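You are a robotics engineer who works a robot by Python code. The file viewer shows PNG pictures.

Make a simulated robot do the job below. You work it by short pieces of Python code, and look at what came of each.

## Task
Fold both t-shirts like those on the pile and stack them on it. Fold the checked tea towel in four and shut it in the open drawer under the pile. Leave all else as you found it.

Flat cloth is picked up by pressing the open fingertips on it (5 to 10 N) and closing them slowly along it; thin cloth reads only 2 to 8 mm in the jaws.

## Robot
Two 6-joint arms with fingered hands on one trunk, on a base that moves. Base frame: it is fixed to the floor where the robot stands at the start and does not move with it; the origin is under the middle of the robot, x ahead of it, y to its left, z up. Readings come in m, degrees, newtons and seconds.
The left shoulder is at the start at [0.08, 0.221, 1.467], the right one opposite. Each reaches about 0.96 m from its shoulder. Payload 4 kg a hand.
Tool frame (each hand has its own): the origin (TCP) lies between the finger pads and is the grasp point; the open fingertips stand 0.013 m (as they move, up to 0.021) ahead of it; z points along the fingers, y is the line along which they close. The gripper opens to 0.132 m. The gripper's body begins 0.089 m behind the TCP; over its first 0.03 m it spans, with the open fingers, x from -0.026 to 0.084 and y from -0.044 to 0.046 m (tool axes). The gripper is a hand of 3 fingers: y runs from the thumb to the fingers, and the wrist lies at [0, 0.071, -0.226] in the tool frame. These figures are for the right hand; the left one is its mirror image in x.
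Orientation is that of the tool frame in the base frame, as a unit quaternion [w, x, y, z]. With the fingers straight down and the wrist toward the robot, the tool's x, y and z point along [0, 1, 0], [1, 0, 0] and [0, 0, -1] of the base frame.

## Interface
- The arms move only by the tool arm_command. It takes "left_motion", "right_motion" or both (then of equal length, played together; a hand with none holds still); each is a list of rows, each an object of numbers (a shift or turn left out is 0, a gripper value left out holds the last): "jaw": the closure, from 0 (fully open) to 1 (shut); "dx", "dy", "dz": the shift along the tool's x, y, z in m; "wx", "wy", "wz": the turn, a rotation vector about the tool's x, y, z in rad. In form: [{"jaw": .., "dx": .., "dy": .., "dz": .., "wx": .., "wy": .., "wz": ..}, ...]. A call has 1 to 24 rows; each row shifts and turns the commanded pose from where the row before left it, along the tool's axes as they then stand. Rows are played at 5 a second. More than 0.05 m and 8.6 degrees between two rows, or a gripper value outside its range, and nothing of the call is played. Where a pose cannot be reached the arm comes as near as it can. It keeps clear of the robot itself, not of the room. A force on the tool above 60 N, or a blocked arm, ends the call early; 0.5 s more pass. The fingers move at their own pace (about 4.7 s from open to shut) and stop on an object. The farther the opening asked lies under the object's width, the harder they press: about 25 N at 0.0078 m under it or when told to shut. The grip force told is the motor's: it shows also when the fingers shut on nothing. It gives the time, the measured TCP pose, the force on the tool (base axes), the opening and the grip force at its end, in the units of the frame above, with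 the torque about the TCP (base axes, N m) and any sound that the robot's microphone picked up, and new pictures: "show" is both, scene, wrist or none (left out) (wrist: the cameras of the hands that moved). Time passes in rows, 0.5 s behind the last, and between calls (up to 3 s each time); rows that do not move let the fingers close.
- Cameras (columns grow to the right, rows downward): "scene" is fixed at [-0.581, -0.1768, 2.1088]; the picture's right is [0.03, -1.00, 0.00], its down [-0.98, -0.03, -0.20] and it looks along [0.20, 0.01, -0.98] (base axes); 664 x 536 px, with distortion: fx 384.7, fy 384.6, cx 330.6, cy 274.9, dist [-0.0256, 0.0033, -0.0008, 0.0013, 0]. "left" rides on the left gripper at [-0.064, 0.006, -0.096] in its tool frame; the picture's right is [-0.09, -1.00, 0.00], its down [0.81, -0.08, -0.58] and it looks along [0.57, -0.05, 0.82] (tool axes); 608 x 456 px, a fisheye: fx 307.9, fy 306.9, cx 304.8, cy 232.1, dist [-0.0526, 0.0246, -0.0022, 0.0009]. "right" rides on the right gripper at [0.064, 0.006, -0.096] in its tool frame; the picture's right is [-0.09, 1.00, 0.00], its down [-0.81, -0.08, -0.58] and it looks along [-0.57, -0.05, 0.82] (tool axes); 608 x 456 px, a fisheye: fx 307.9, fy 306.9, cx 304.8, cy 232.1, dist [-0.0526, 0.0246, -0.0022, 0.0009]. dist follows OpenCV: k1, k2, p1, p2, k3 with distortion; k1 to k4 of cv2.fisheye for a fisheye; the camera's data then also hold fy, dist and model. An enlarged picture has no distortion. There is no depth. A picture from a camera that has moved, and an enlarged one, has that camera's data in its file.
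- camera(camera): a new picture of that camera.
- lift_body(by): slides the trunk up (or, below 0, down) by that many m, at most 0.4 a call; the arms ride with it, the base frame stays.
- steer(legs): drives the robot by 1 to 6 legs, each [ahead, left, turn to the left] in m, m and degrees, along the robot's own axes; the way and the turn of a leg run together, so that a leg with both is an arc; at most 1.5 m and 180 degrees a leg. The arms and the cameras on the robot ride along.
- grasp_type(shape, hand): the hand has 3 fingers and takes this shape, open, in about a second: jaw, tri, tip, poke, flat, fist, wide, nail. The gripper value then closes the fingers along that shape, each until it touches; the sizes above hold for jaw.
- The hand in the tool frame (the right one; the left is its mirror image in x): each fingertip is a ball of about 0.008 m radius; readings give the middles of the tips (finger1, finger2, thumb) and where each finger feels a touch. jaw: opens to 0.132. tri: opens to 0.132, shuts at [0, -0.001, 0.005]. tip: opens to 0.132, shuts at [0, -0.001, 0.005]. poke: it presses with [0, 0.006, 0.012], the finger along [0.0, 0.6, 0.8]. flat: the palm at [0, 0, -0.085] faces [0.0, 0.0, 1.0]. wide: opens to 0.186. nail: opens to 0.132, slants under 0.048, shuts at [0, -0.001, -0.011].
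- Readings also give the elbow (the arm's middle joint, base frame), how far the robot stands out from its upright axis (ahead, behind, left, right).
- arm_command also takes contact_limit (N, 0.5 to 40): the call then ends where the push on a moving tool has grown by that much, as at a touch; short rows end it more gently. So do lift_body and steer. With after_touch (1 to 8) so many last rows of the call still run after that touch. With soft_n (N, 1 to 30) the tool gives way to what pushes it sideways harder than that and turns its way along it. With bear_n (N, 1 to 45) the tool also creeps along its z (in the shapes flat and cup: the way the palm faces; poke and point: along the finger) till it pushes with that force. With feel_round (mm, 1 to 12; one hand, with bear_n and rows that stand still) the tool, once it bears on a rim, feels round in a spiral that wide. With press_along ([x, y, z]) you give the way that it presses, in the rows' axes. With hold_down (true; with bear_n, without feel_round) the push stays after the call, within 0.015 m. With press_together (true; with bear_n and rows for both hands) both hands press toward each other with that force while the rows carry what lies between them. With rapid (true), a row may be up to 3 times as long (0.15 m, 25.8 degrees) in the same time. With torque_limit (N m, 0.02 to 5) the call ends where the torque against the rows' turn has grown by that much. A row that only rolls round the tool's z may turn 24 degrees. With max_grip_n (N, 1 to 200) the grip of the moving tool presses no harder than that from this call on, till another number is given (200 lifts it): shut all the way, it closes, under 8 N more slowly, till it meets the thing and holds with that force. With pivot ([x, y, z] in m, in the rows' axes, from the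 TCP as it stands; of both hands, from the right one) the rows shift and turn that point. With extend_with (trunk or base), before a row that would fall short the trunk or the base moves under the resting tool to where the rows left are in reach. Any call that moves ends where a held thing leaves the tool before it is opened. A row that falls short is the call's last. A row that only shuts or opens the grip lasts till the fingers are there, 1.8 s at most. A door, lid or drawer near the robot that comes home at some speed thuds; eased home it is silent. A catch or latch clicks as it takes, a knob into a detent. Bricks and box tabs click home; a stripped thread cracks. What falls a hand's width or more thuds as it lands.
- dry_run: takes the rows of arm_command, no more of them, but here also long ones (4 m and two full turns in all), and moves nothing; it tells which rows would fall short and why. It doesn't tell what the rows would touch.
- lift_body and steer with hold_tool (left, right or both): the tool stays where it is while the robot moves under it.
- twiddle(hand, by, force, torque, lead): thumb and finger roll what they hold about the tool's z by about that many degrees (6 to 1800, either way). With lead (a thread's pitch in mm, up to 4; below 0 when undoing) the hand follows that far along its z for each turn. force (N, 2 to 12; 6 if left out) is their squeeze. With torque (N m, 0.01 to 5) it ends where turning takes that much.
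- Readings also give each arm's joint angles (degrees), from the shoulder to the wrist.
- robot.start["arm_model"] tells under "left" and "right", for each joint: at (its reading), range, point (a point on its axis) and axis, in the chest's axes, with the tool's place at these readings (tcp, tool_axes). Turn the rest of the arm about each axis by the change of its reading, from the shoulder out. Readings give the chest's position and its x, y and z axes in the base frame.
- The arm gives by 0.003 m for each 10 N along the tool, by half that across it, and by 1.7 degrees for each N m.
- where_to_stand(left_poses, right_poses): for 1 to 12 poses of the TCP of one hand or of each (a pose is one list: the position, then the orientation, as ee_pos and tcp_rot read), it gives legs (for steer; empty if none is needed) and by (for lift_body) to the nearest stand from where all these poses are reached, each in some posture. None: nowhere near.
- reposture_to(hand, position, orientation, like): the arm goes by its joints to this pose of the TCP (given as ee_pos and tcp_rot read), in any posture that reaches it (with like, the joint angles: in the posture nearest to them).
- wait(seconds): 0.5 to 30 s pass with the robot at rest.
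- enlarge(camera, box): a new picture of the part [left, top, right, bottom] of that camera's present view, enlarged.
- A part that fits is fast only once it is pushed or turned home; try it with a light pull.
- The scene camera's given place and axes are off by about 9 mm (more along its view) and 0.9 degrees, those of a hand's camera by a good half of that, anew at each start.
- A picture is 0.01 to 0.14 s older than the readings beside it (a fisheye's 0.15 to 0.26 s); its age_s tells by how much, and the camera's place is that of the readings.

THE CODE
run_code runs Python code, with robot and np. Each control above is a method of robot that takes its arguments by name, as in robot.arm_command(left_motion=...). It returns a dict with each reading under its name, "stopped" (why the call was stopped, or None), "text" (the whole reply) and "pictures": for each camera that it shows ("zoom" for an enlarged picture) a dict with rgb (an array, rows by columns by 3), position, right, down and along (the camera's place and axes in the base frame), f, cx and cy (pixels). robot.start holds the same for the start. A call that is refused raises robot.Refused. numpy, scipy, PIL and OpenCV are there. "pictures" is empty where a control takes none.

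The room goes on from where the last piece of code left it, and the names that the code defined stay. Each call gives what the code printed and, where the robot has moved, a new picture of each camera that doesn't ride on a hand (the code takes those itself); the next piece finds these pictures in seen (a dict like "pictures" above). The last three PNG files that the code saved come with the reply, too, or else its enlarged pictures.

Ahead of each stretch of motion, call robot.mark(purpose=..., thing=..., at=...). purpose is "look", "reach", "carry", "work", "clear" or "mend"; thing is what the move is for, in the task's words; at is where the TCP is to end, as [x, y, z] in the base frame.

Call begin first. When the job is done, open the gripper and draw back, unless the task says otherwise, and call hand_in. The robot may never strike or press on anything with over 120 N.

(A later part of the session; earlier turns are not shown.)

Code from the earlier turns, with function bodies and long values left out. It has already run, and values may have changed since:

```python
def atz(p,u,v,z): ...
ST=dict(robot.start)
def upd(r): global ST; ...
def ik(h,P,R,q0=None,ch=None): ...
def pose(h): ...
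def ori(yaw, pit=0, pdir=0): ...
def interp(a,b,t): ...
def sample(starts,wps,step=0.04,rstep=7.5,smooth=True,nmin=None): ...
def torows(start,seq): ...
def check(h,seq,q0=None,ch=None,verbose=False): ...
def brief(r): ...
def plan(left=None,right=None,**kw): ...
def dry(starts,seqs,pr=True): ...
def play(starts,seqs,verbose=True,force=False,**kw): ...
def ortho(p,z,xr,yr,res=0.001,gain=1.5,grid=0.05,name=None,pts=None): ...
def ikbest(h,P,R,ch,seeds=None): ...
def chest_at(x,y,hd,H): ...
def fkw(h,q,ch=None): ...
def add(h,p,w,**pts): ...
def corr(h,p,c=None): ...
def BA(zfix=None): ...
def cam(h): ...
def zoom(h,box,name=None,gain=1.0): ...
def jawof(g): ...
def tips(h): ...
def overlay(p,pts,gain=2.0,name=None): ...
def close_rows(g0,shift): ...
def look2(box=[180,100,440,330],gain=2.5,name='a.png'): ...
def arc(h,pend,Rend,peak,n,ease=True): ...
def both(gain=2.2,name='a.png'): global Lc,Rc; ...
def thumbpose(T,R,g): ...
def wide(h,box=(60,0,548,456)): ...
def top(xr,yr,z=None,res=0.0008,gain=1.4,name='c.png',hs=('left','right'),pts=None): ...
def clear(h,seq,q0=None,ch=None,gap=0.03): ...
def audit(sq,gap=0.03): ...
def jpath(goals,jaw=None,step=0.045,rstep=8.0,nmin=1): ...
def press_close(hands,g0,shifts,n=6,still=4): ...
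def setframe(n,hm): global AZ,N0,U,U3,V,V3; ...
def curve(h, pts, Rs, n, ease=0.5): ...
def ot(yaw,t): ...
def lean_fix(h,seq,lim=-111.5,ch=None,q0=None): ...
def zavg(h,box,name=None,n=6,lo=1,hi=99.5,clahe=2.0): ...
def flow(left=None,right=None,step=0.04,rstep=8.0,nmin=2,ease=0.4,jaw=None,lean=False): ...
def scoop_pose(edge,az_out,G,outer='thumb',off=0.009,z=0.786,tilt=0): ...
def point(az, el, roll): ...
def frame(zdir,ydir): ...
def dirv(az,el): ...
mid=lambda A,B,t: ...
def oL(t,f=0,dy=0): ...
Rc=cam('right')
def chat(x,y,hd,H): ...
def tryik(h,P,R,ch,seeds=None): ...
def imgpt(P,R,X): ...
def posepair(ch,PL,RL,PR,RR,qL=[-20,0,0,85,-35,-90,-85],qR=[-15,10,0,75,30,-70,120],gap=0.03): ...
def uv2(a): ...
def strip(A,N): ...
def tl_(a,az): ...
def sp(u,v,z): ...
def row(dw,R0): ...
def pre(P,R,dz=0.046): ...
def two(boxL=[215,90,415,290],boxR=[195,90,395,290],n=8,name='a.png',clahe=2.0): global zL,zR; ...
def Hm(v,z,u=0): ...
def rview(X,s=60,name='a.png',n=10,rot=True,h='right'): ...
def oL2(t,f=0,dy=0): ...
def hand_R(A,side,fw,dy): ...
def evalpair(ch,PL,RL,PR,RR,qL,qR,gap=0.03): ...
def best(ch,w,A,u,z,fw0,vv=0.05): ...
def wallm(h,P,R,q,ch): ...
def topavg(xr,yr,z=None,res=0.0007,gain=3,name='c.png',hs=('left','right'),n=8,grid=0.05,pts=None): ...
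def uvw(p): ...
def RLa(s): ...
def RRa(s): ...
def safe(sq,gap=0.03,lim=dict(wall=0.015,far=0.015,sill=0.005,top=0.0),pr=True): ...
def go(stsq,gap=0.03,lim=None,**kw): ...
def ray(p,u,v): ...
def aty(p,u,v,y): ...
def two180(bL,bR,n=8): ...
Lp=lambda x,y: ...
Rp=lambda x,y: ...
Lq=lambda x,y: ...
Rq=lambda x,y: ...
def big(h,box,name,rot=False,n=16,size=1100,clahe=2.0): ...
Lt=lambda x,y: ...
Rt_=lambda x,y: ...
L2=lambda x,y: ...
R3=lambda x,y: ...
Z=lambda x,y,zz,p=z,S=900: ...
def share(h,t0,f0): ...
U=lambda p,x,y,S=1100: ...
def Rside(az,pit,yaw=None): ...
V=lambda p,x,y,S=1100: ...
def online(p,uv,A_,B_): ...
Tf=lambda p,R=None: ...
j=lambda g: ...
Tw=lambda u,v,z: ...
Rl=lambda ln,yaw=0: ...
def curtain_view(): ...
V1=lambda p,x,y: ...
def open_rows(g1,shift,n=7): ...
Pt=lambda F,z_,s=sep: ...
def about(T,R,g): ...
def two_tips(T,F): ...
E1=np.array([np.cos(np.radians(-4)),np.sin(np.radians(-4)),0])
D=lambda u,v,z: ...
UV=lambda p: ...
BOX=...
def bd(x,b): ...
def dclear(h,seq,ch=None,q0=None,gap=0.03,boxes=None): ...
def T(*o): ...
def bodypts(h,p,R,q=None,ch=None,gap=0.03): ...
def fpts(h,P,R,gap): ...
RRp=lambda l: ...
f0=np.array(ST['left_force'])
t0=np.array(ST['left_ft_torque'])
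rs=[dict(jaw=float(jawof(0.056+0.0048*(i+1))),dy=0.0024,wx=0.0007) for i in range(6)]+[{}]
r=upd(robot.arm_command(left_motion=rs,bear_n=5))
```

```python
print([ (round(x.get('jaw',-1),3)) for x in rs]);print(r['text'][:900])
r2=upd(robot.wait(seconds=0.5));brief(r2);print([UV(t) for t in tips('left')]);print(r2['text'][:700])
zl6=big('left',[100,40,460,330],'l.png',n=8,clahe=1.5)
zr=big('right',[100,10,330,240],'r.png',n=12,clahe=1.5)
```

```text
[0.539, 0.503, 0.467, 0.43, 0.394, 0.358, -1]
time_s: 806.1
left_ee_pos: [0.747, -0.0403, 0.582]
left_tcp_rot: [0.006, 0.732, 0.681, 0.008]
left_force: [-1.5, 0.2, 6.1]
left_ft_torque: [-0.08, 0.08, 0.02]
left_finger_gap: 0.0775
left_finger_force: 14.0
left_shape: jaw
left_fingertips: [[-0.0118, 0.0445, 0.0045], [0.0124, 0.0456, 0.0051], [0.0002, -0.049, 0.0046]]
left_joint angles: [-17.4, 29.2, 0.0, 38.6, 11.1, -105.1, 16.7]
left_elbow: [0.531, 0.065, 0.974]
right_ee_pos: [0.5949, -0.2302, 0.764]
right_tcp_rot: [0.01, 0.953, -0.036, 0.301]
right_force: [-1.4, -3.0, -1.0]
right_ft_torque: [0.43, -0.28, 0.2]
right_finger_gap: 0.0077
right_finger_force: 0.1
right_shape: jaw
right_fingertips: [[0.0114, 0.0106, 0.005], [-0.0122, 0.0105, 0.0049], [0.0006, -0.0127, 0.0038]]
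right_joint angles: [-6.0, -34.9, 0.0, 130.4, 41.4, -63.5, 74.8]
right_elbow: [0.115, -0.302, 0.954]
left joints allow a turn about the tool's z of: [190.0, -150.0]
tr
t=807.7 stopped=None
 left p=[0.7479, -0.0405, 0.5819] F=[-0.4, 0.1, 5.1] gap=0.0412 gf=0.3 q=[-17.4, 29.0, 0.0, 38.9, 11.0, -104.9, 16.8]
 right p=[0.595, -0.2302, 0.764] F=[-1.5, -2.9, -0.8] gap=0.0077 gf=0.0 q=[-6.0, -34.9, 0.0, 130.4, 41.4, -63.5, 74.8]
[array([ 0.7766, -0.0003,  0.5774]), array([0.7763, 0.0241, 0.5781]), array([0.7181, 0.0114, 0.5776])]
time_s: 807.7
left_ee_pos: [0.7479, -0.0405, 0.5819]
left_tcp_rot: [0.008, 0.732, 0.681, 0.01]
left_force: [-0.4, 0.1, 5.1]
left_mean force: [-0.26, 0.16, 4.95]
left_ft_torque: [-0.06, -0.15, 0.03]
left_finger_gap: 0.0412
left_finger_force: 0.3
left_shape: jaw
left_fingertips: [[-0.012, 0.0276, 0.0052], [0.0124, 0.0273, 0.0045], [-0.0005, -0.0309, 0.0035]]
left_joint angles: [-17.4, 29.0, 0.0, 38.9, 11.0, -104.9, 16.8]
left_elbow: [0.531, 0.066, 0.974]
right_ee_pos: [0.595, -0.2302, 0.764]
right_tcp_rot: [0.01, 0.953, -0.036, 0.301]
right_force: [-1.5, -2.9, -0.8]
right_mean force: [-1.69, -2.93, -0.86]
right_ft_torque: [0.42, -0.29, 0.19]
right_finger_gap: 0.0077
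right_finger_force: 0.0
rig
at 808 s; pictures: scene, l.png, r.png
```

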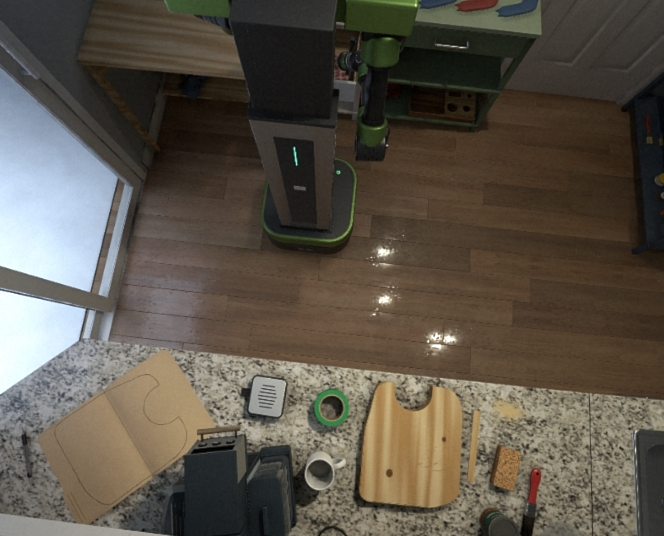

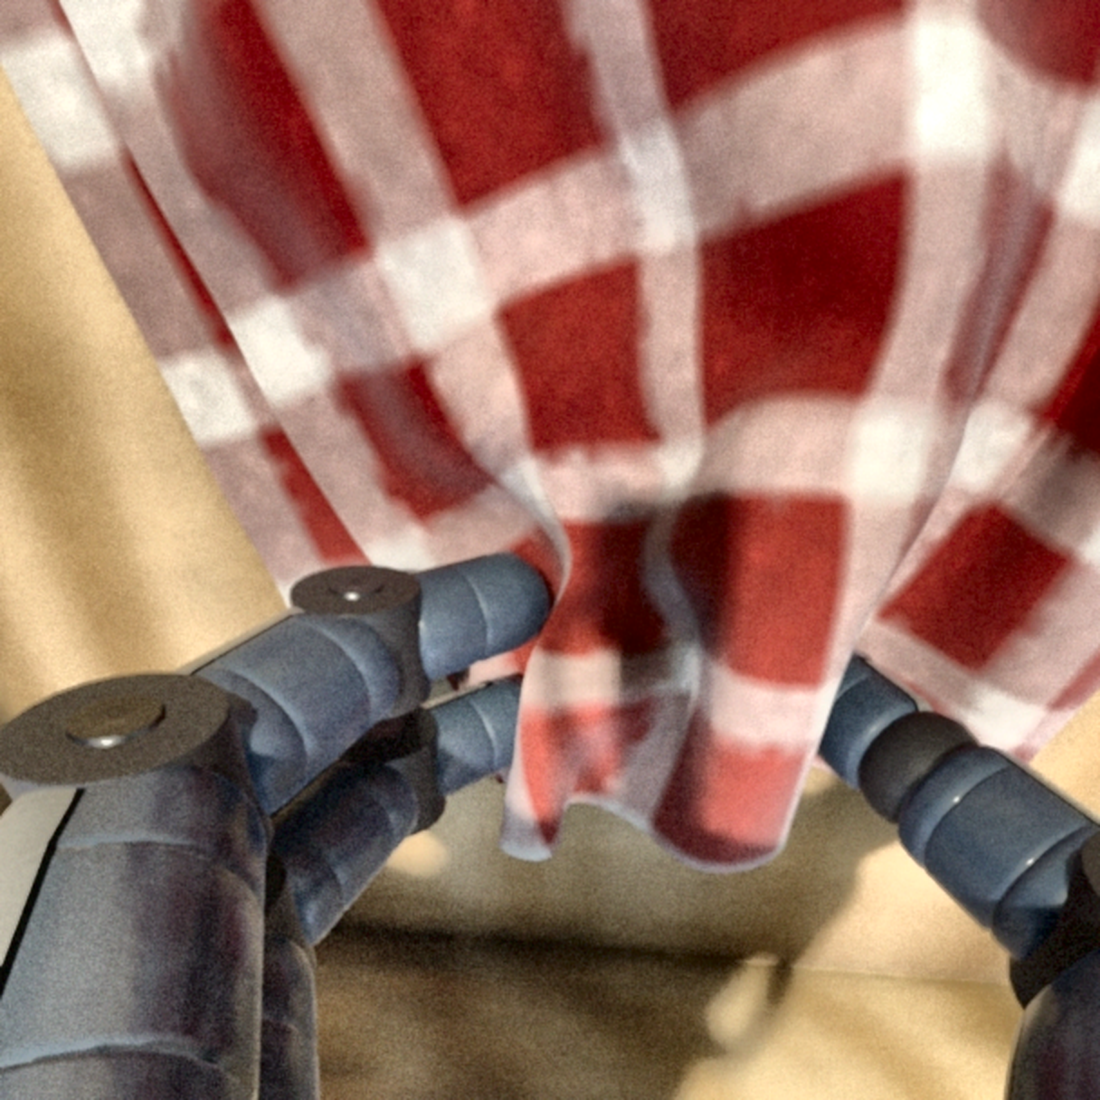

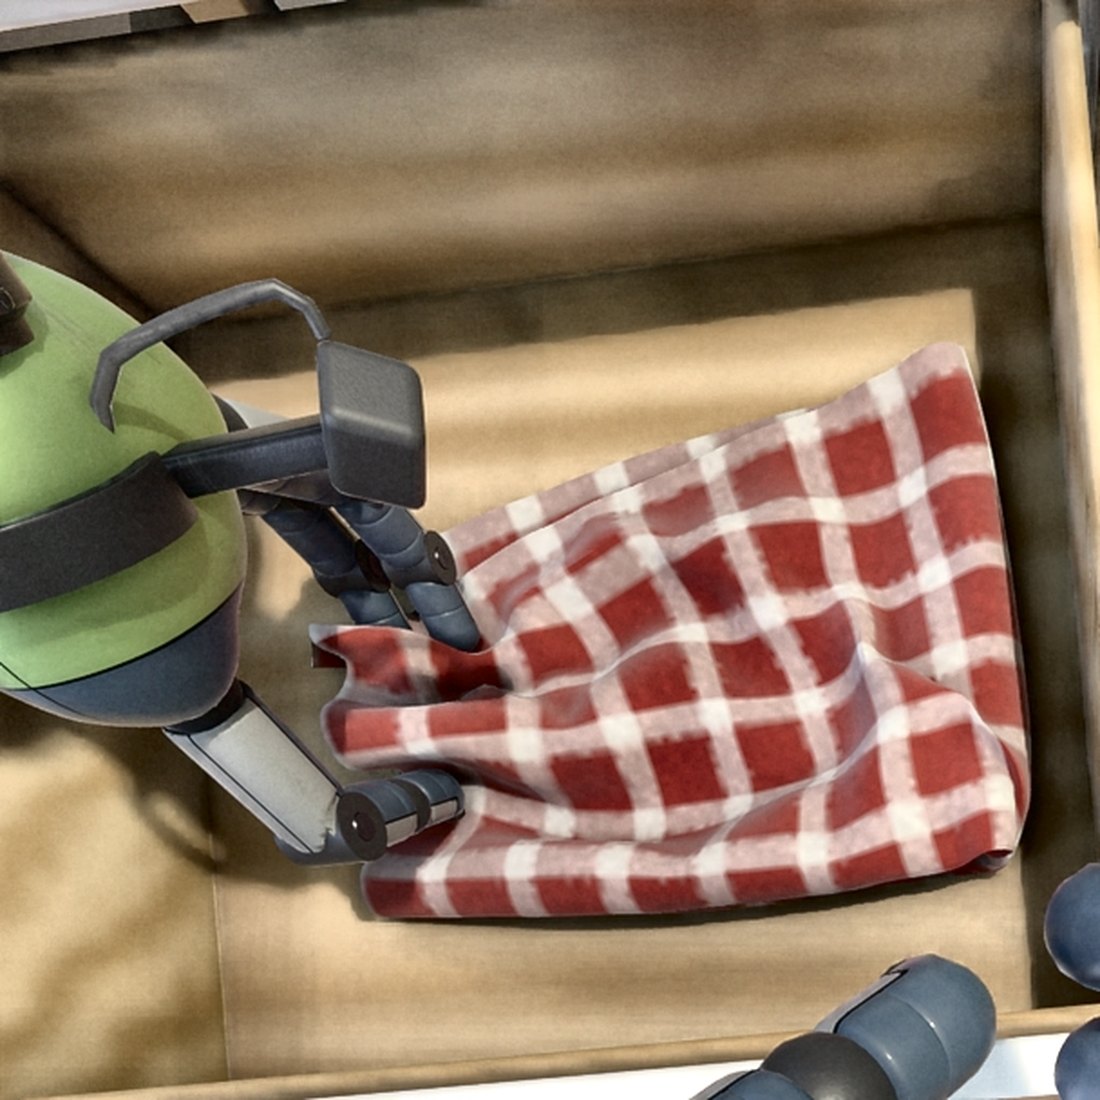

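```python
robot.mark(purpose='mend',thing='gathered hem of the tea towel',at=D(0.761,0.012,0.63).round(3).tolist())
p,R=pose('left');rs=[];g=0.0412
for i in range(14):
    g+=0.0048;rs.append(dict(jaw=float(jawof(g)),dy=0.0 if i<8 else 0.0022))
for dz in(0.001,0.004,0.008,0.012,0.010):
    g=min(g+0.0035,0.122);rs.append(dict(jaw=float(jawof(g)),**row(np.array([0,0,dz]),R)))
print(robot.dry_run(left_motion=rs)['text'][:300])
r=upd(robot.arm_command(left_motion=rs));brief(r);print([UV(t) for t in tips('left')])
both(2.0,'a.png')
zr=big('right',[100,10,330,240],'r.png',n=12,clahe=1.5)
zl6=big('left',[100,0,500,330],'l.png',n=8,clahe=1.5)
```

```text
every row is in reach
left fingertips at the last pose, as now bent (base frame): [[0.787, -0.055, 0.611], [0.788, -0.031, 0.611], [0.73, -0.039, 0.611]]
t=813.3 stopped=None
 left p=[0.7605, -0.0417, 0.6148] F=[-0.5, 0.1, 0.2] gap=0.1212 gf=0.1 q=[-17.0, 28.3, 0.0, 46.2, 11.2, -111.6, 17.8]
 right p=[0.5952, -0.2302, 0.764] F=[-1.7, -3.1, -1.1] gap=0.0077 gf=0.0 q=[-6.0, -35.0, 0.0, 130.4, 41.4, -63.5, 74.8]
[array([ 0.8307, -0.0019,  0.6119]), array([0.8306, 0.0236, 0.6114]), array([0.6915, 0.0118, 0.6094])]
at 813 s; pictures: scene, a.png, r.png, l.png
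```

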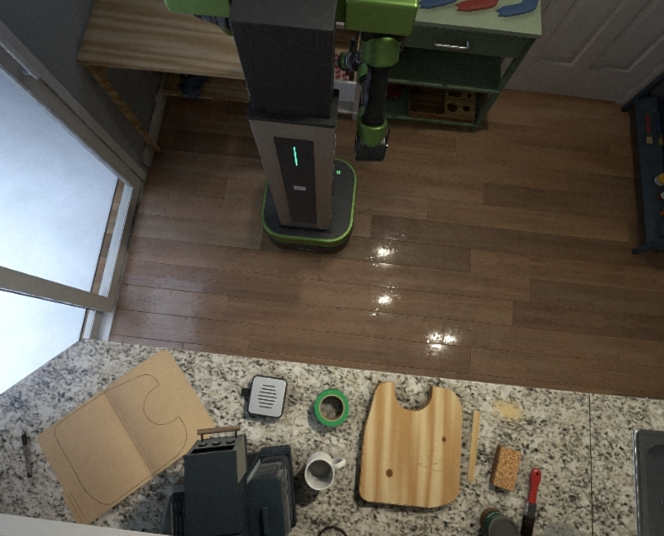

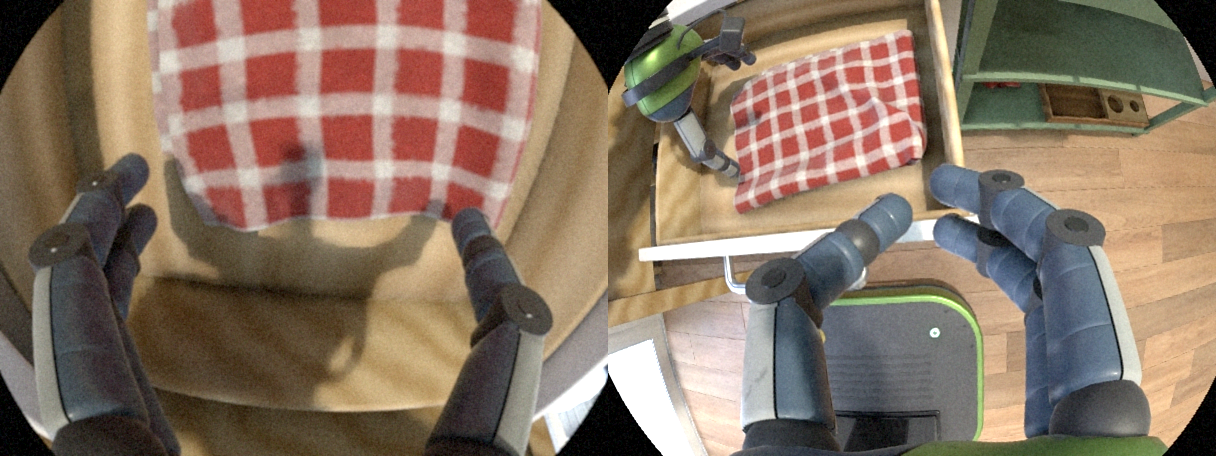

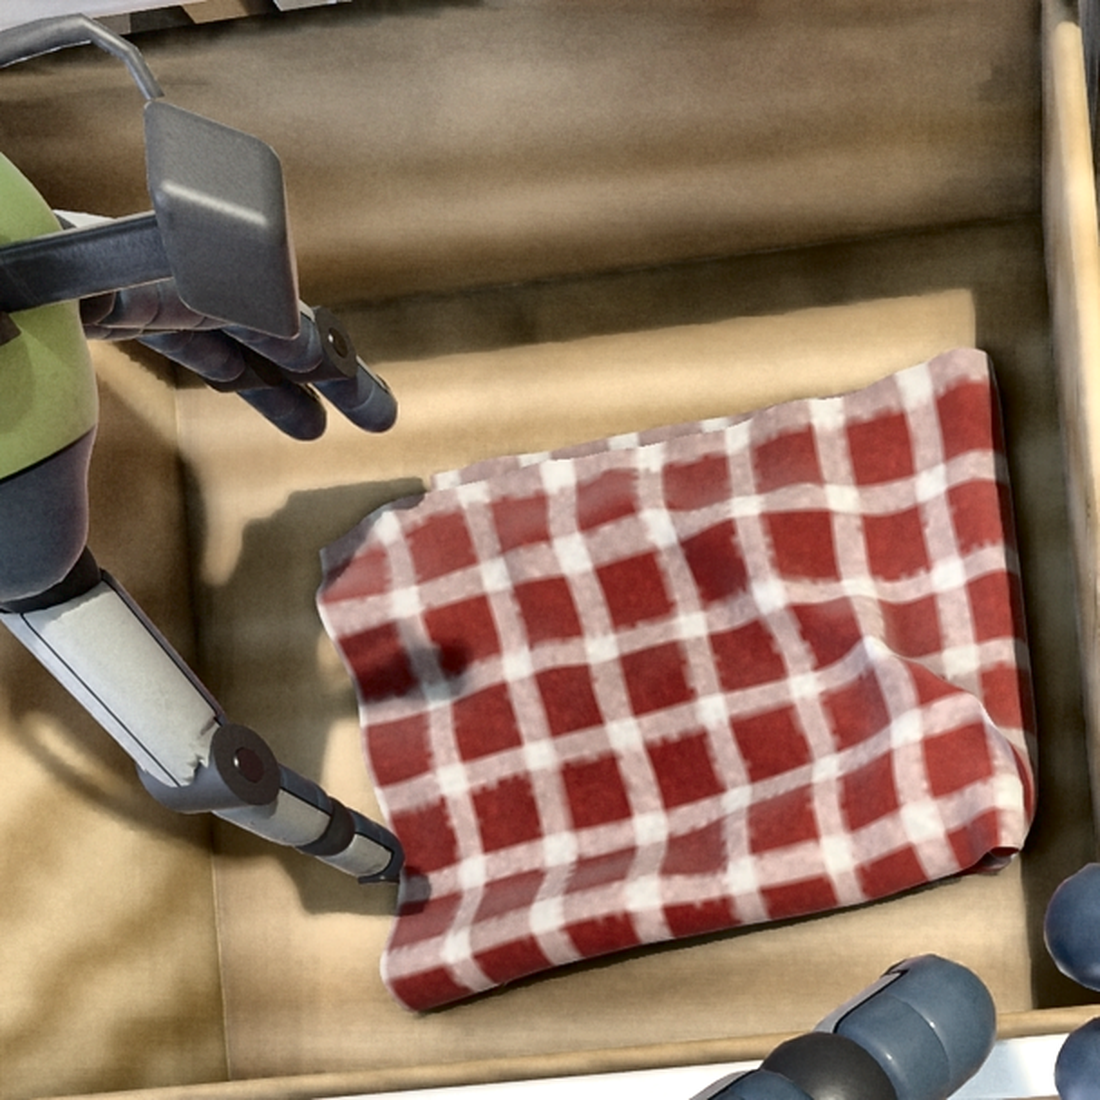

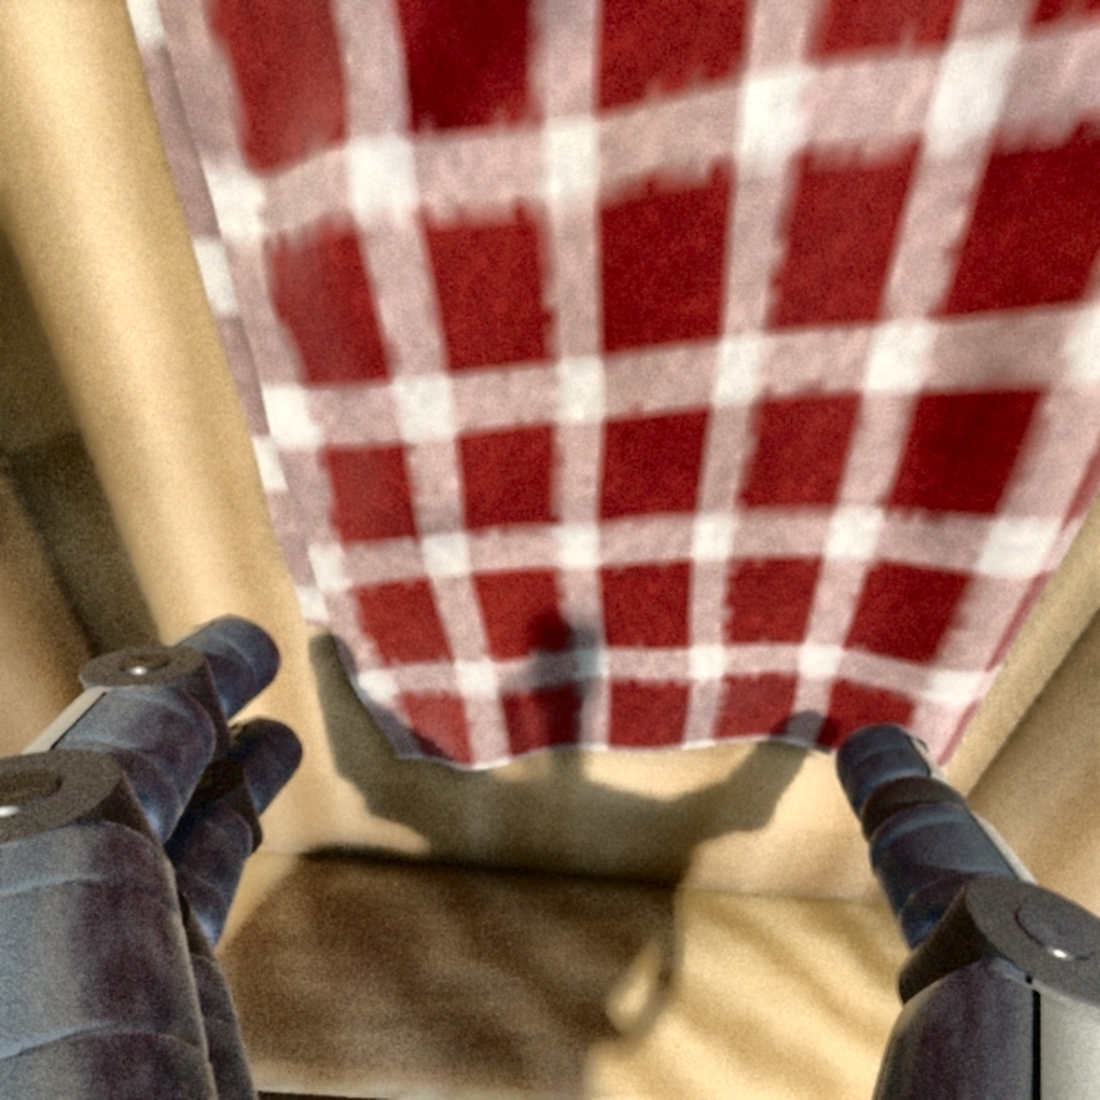

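```python
fl=flow(left=[(D(0.752,0.015,0.66),ori(-4,16,-4)),(D(0.72,0.04,0.76),ori(0,33,-4)),(D(0.65,0.12,0.88),ori(20,44,-4))],
        right=[(D(0.575,-0.18,0.73),RRp(40)),(D(0.555,-0.175,0.67),RRp(46)),(D(0.562,-0.175,0.632),RRp(48))],step=0.03,rstep=6,ease=0.5)
print(dclear('left',fl[1]['left'],gap=0.122),dclear('right',fl[1]['right'],gap=0.008));print(safe(fl[1],0.1,{}),dry(*fl))
q=ik('right',D(0.562,-0.175,0.632),RRp(48))[0]
for u in(0.6,0.7,0.8,0.87):
    q,e=ik('right',D(u,-0.175,0.632),RRp(48),q);print(u,q.round(),round(e,4),dclear('right',[[D(u,-0.175,0.632),RRp(48),0]],q0=q,gap=0.008,boxes={k:BOX[k] for k in('chest','cart','pile')})[0])
```

```text
({'front': 0.031, 'floor': 0.039, 'chest': 0.033}, 0.0058, array([  -5.,  -19.,    0.,  144.,   16., -115.,   31.])) ({'wallR': 0.032, 'front': 0.018, 'floor': 0.059, 'handle': 0.009}, 0.0, array([-21., -39.,   0., 103.,  73., -25.,  34.]))
left 14 {'wall': 0.693, 'far': 0.34, 'sill': 0.411, 'top': 0.093, 'ik': 0.006} [  -5.  -19.    0.  144.   16. -115.   31.]
right 14 {'wall': 1.039, 'far': 0.578, 'sill': 0.858, 'top': 9.0, 'ik': 0.0} [-21. -39.   0. 103.  73. -25.  34.]
between 0.129
left hand would fall short: row 9, 13 (row 9: joint 5 at its end (1 is at the shoulder); short by 0.03 m and 4.0 degrees; the last pose is in reach with the trunk moved by 0.05 m; with extend_with the robot looks for a place from which the rows are in reach)
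left fingertips at the last pose, as now bent (base frame): [[0.71, 0.088, 0.924], [0.704, 0.111, 0.917], [0.611, 0.049, 0.833]]
right fingertips at the last pose, as now bent (base frame): [[0.559, -0.226, 0.637], [0.543, -0.225, 0.62], [0.552, -0.202, 0.629]]
False False
0.6 [-14. -35.   0. 101.  68. -31.  36.] 0.0 {}
0.7 [ -8. -21.   0.  94.  62. -39.  41.] 0.0 {}
0.8 [ -5.  -7.   0.  82.  60. -43.  42.] 0.0 {'cart': 0.048}
0.87 [ -4.   4.   0.  70.  61. -43.  40.] 0.0 {'chest': 0.01, 'cart': 0.045}
at 813 s; pictures: scene
```

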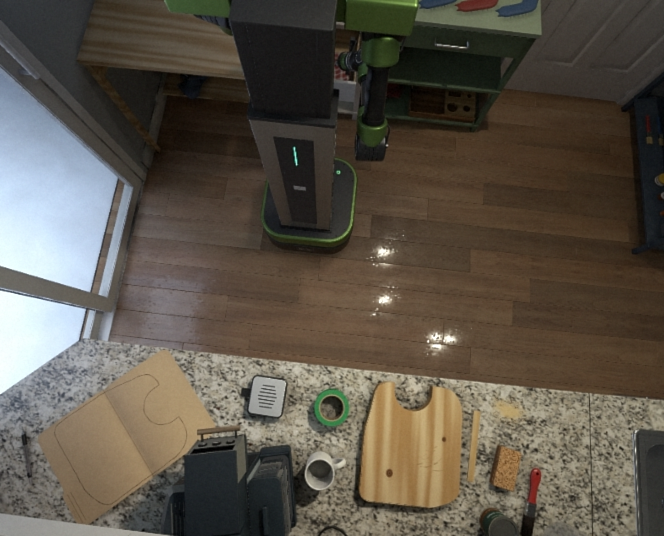

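```python
zr=big('right',[20,180,400,330],'r.png',n=8,clahe=1.5)
fl=flow(left=[(D(0.755,0.012,0.66),ori(2,17,-4)),(D(0.735,0.02,0.75),ori(32,32,-4)),(D(0.68,0.09,0.86),ori(70,42,-4))],
        right=[(D(0.575,-0.183,0.73),RRp(40)),(D(0.555,-0.18,0.67),RRp(46)),(D(0.562,-0.18,0.632),RRp(48))],step=0.03,rstep=7.5,ease=0.5)
print(dclear('left',fl[1]['left'],gap=0.122),dclear('right',fl[1]['right'],gap=0.008));print(safe(fl[1],0.1,{}),dry(*fl))
for pt,z in[((255,278),0.628),((258,265),0.628),((122,290),0.628),((135,291),0.628),((120,257),0.628),((33,260),0.672),((150,251),0.672),((368,222),0.672)]: print(pt,UV(atz(Rc,*pt,z)))
```

```text
({'front': 0.036, 'floor': 0.039, 'chest': 0.032}, 0.0, array([ -2., -21.,   0., 138.,  37., -87.,  70.])) ({'wallR': 0.029, 'front': 0.018, 'floor': 0.059, 'handle': 0.012}, 0.0, array([-18., -40.,   0., 103.,  74., -27.,  31.]))
left 16 {'wall': 0.695, 'far': 0.339, 'sill': 0.409, 'top': 0.095, 'ik': 0.0} [ -2. -21.   0. 138.  37. -87.  70.]
right 16 {'wall': 1.044, 'far': 0.577, 'sill': 0.858, 'top': 9.0, 'ik': 0.0} [-18. -40.   0. 103.  74. -27.  31.]
between 0.136
True True
(255, 278) [ 0.5696 -0.1332  0.628 ]
(258, 265) [ 0.5807 -0.1369  0.628 ]
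(122, 290) [0.5617 0.0129 0.628 ]
(135, 291) [ 0.5607 -0.0048  0.628 ]
(120, 257) [0.5958 0.0102 0.628 ]
(33, 260) [0.5996 0.1152 0.672 ]
(150, 251) [ 0.6006 -0.0574  0.672 ]
(368, 222) [ 0.6089 -0.2262  0.672 ]
at 813 s; pictures: scene, r.png
```

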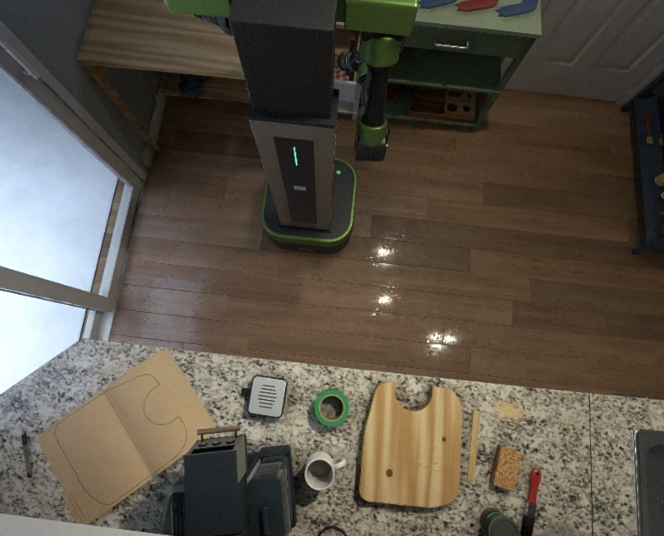

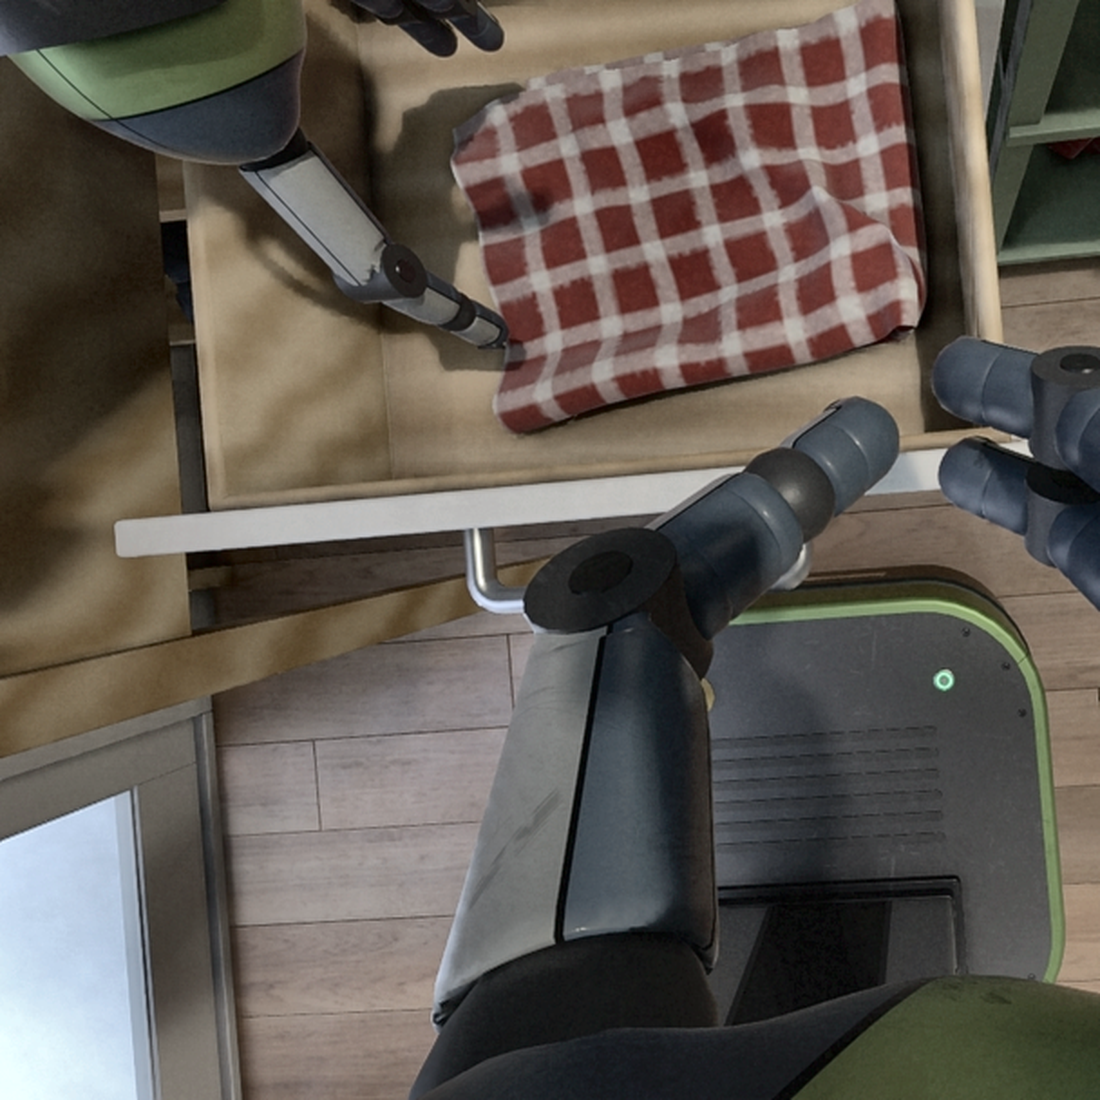

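```python
robot.mark(purpose='reach',thing='drawer front',at=D(0.562,-0.18,0.632).round(3).tolist())
r=go(fl,gap=0.1,lim={})
print([UV(t) for t in tips('right')])
both(2.0,'a.png')
zl=big('left',[200,0,608,330],'l.png',n=8,clahe=1.5)
```

```text
left 16 {'wall': 0.695, 'far': 0.339, 'sill': 0.409, 'top': 0.095, 'ik': 0.0} [ -2. -21.   0. 138.  37. -87.  70.]
right 16 {'wall': 1.044, 'far': 0.577, 'sill': 0.858, 'top': 9.0, 'ik': 0.0} [-18. -40.   0. 103.  74. -27.  31.]
between 0.136
t=817.0 stopped=None
 left p=[0.6837, 0.042, 0.8605] F=[-1.8, -0.3, -0.9] gap=0.1212 gf=0.1 q=[-2.2, -21.0, 0.0, 138.1, 37.1, -87.2, 69.9]
 right p=[0.5479, -0.2188, 0.6319] F=[-1.6, -4.6, -1.0] gap=0.0077 gf=0.1 q=[-17.6, -39.6, 0.0, 103.0, 74.1, -27.5, 30.8]
[array([ 0.5732, -0.1907,  0.637 ]), array([ 0.5573, -0.1905,  0.6195]), array([ 0.565 , -0.1673,  0.6298])]
at 817 s; pictures: scene, a.png, l.png
```

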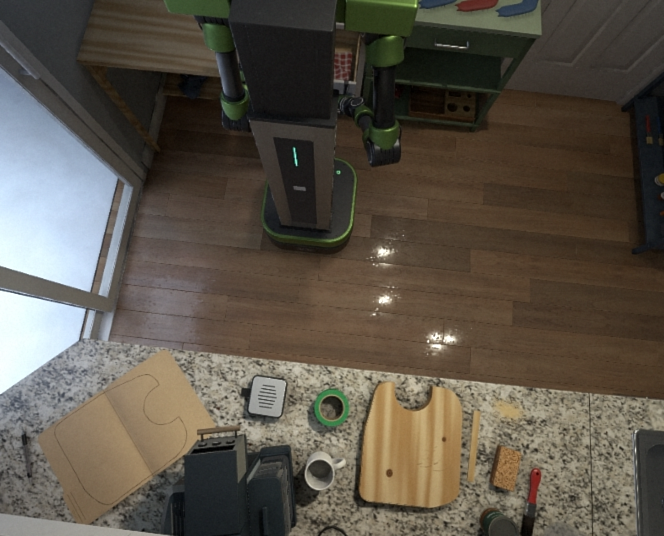

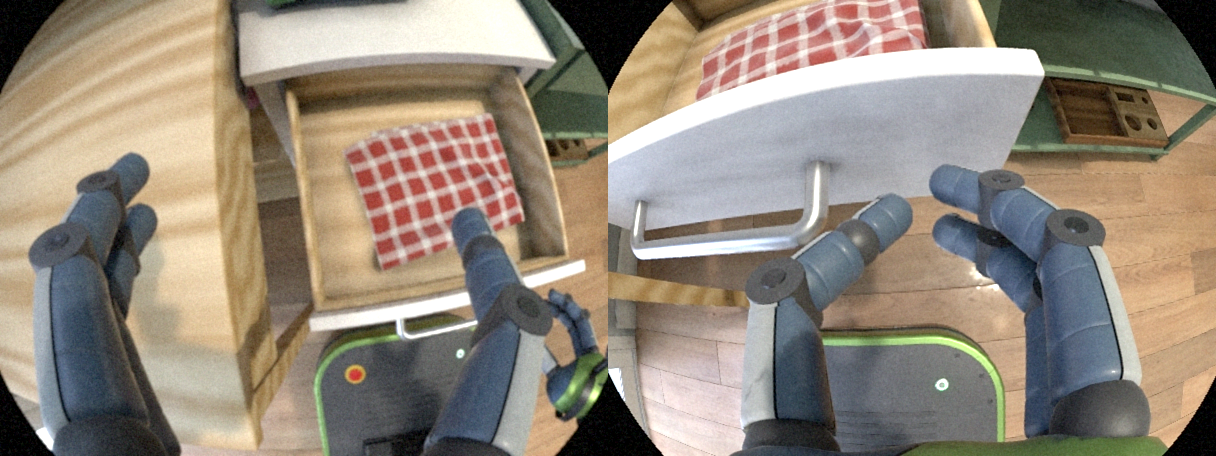

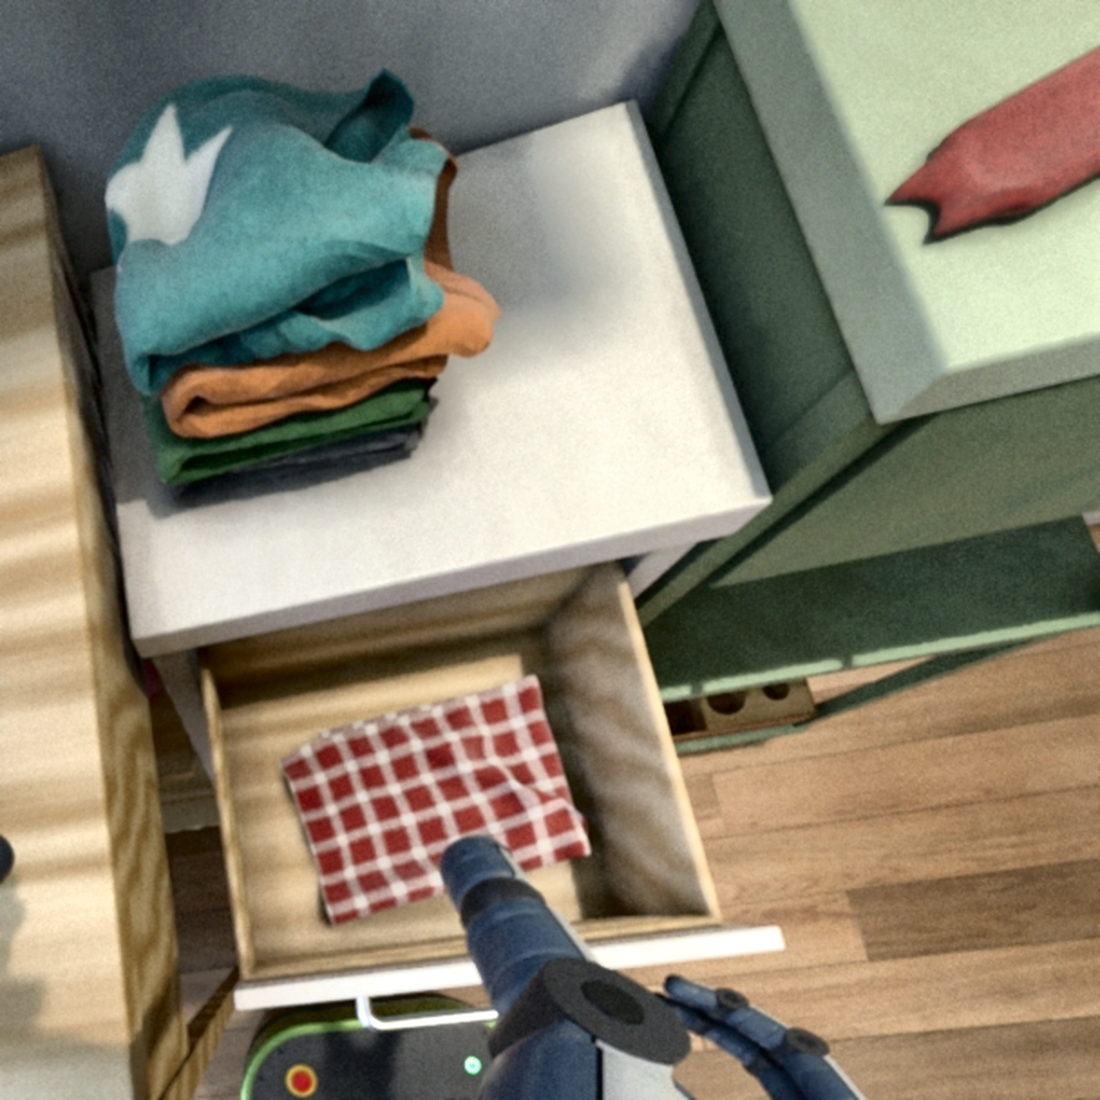

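```python
robot.mark(purpose='work',thing='drawer',at=D(0.86,-0.18,0.632).round(3).tolist())
p,R=pose('right');fR0=np.array(ST['right_force'])
r=upd(robot.arm_command(right_motion=[row(0.005*E1,R)]*11,contact_limit=25));brief(r)
print(UV(pose('right')[0]),[UV(t) for t in tips('right')],np.array(ST['right_force'])-fR0);print([l for l in r['text'].split('\n') if 'sound' in l or 'touch' in l])
both(2.0,'a.png')
```

```text
t=819.8 stopped=None
 left p=[0.6836, 0.0429, 0.8605] F=[-2.0, -0.6, -0.5] gap=0.1212 gf=0.1 q=[-2.1, -21.0, 0.0, 138.0, 37.1, -87.3, 69.8]
 right p=[0.6005, -0.2226, 0.6318] F=[-7.1, -3.2, -0.2] gap=0.0077 gf=0.0 q=[-10.4, -32.9, 0.0, 100.6, 67.7, -35.0, 34.8]
[ 0.6146 -0.1802  0.6318] [array([ 0.6259, -0.1908,  0.6369]), array([ 0.61  , -0.1906,  0.6194]), array([ 0.6178, -0.1675,  0.6297])] [-5.5  1.4  0.8]
['right_touch: [[0.0163, 0.0095, 0.0133], -, -]']
at 820 s; pictures: scene, a.png
```

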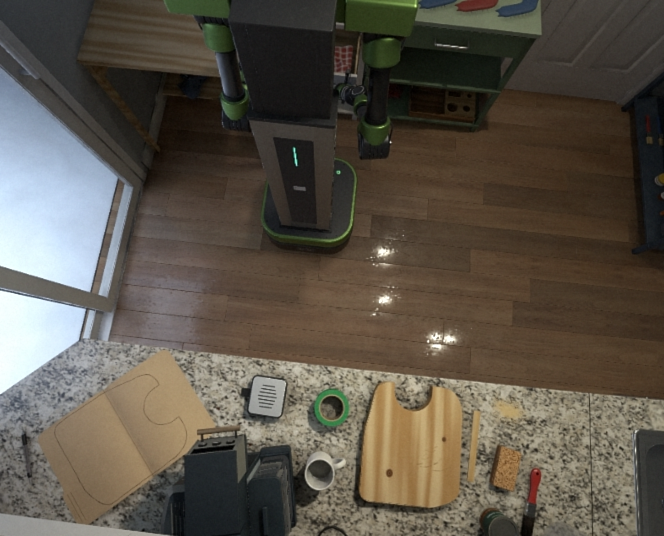

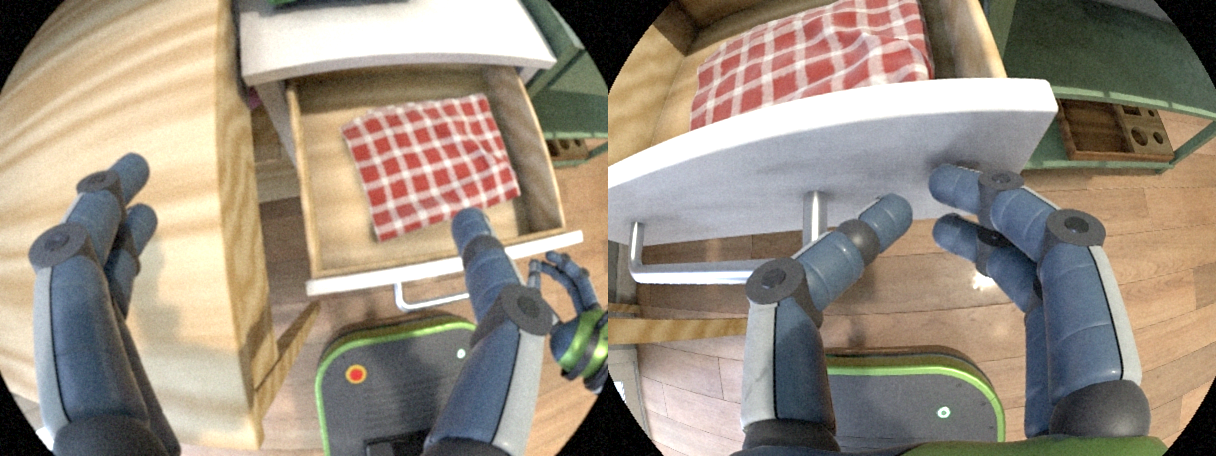

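```python
f=flow(right=[(D(0.825,-0.18,0.632),RRp(48))],step=0.016,ease=0.7)
print(len(f[1]['right']),dclear('right',f[1]['right'],gap=0.008,boxes={k:BOX[k] for k in('chest','cart','pile')}))
r=go(f,gap=0.008,lim={})
print(UV(pose('right')[0]),np.array(ST['right_force'])-fR0);print([l for l in r['text'].split('\n') if 'sound' in l or 'touch' in l])
both(2.0,'a.png')
```

```text
18 ({'chest': 0.043, 'cart': 0.04}, 0.0, array([ -4.,  -3.,   0.,  78.,  61., -44.,  41.]))
right 18 {'wall': 1.069, 'far': 0.357, 'sill': 0.881, 'top': 9.0, 'ik': 0.0} [ -4.  -3.   0.  78.  61. -44.  41.]
between 0.221
t=823.9 stopped=None
 left p=[0.6843, 0.043, 0.8601] F=[-2.0, -0.4, -0.4] gap=0.1212 gf=0.1 q=[-2.1, -21.0, 0.0, 138.0, 37.1, -87.3, 69.8]
 right p=[0.8103, -0.237, 0.6317] F=[-6.3, -2.9, -1.3] gap=0.0081 gf=0.0 q=[-4.1, -3.1, 0.0, 78.4, 60.5, -43.9, 41.5]
[ 0.8249 -0.1799  0.6317] [-4.7  1.7 -0.3]
['right_touch: [[0.0154, 0.0116, 0.0143], -, -]']
at 824 s; pictures: scene, a.png
```

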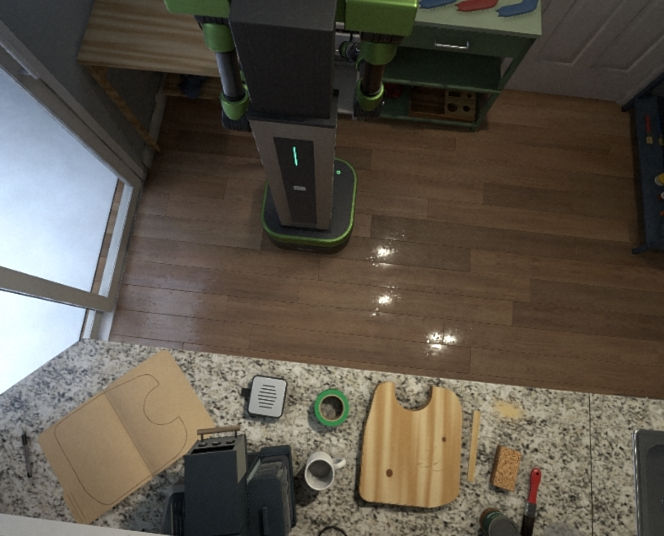

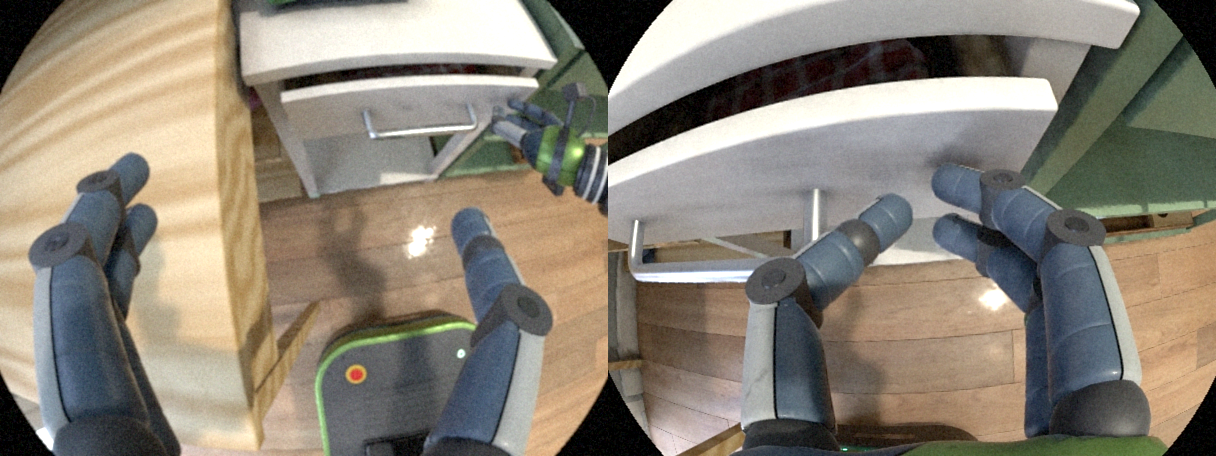

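```python
f=flow(right=[(D(0.850,-0.18,0.629),RRp(57)),(D(0.890,-0.18,0.629),RRp(58))],step=0.0035,rstep=2,ease=0.0)
sq=f[1]['right'];print(len(sq),dclear('right',sq[:-4],gap=0.008,boxes={k:BOX[k] for k in('chest','cart','pile')}))
r=go(f,gap=0.008,lim={},contact_limit=12)
print(UV(pose('right')[0]),[UV(t) for t in tips('right')],np.array(ST['right_force'])-fR0);print([l for l in r['text'].split('\n') if 'sound' in l or 'touch' in l or 'click' in l or 'thud' in l])
both(2.0,'a.png')
zl=big('left',[220,20,600,220],'l.png',n=12,clahe=1.5)
```

```text
30 ({'chest': 0.012, 'cart': 0.04}, 0.0, array([ -4.,   4.,   0.,  64.,  78., -38.,  17.]))
right 30 {'wall': 1.069, 'far': 0.292, 'sill': 9.0, 'top': 9.0, 'ik': 0.0} [ -4.   7.   0.  61.  80. -38.  15.]
between 0.231
STOP stopped in row 8 (right hand): the force on the tool changed by as much as was asked; the commanded pose now lies on the row's line, as far along as the tool got []
t=830.3 stopped=stopped in row 8 (right hand): the force on the tool changed by as much as was asked; the commanded pose now lies on the row's line, as far along as the tool got
 left p=[0.6843, 0.0431, 0.8601] F=[-2.1, -0.3, -0.7] gap=0.1212 gf=0.0 q=[-2.1, -21.0, 0.0, 138.0, 37.1, -87.3, 69.8]
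 right p=[0.8438, -0.2405, 0.6291] F=[-5.0, -5.3, -0.1] gap=0.0077 gf=0.1 q=[-4.1, 0.8, 0.0, 68.2, 77.1, -37.2, 19.0]
[ 0.8585 -0.1811  0.6291] [array([ 0.8687, -0.1932,  0.6373]), array([ 0.856 , -0.1916,  0.6162]), array([ 0.8622, -0.1684,  0.6275])] [-3.4 -0.7  0.9]
['right_touch: [[0.0161, 0.0099, 0.0139], -, -]']
at 830 s; pictures: scene, a.png, l.png
```

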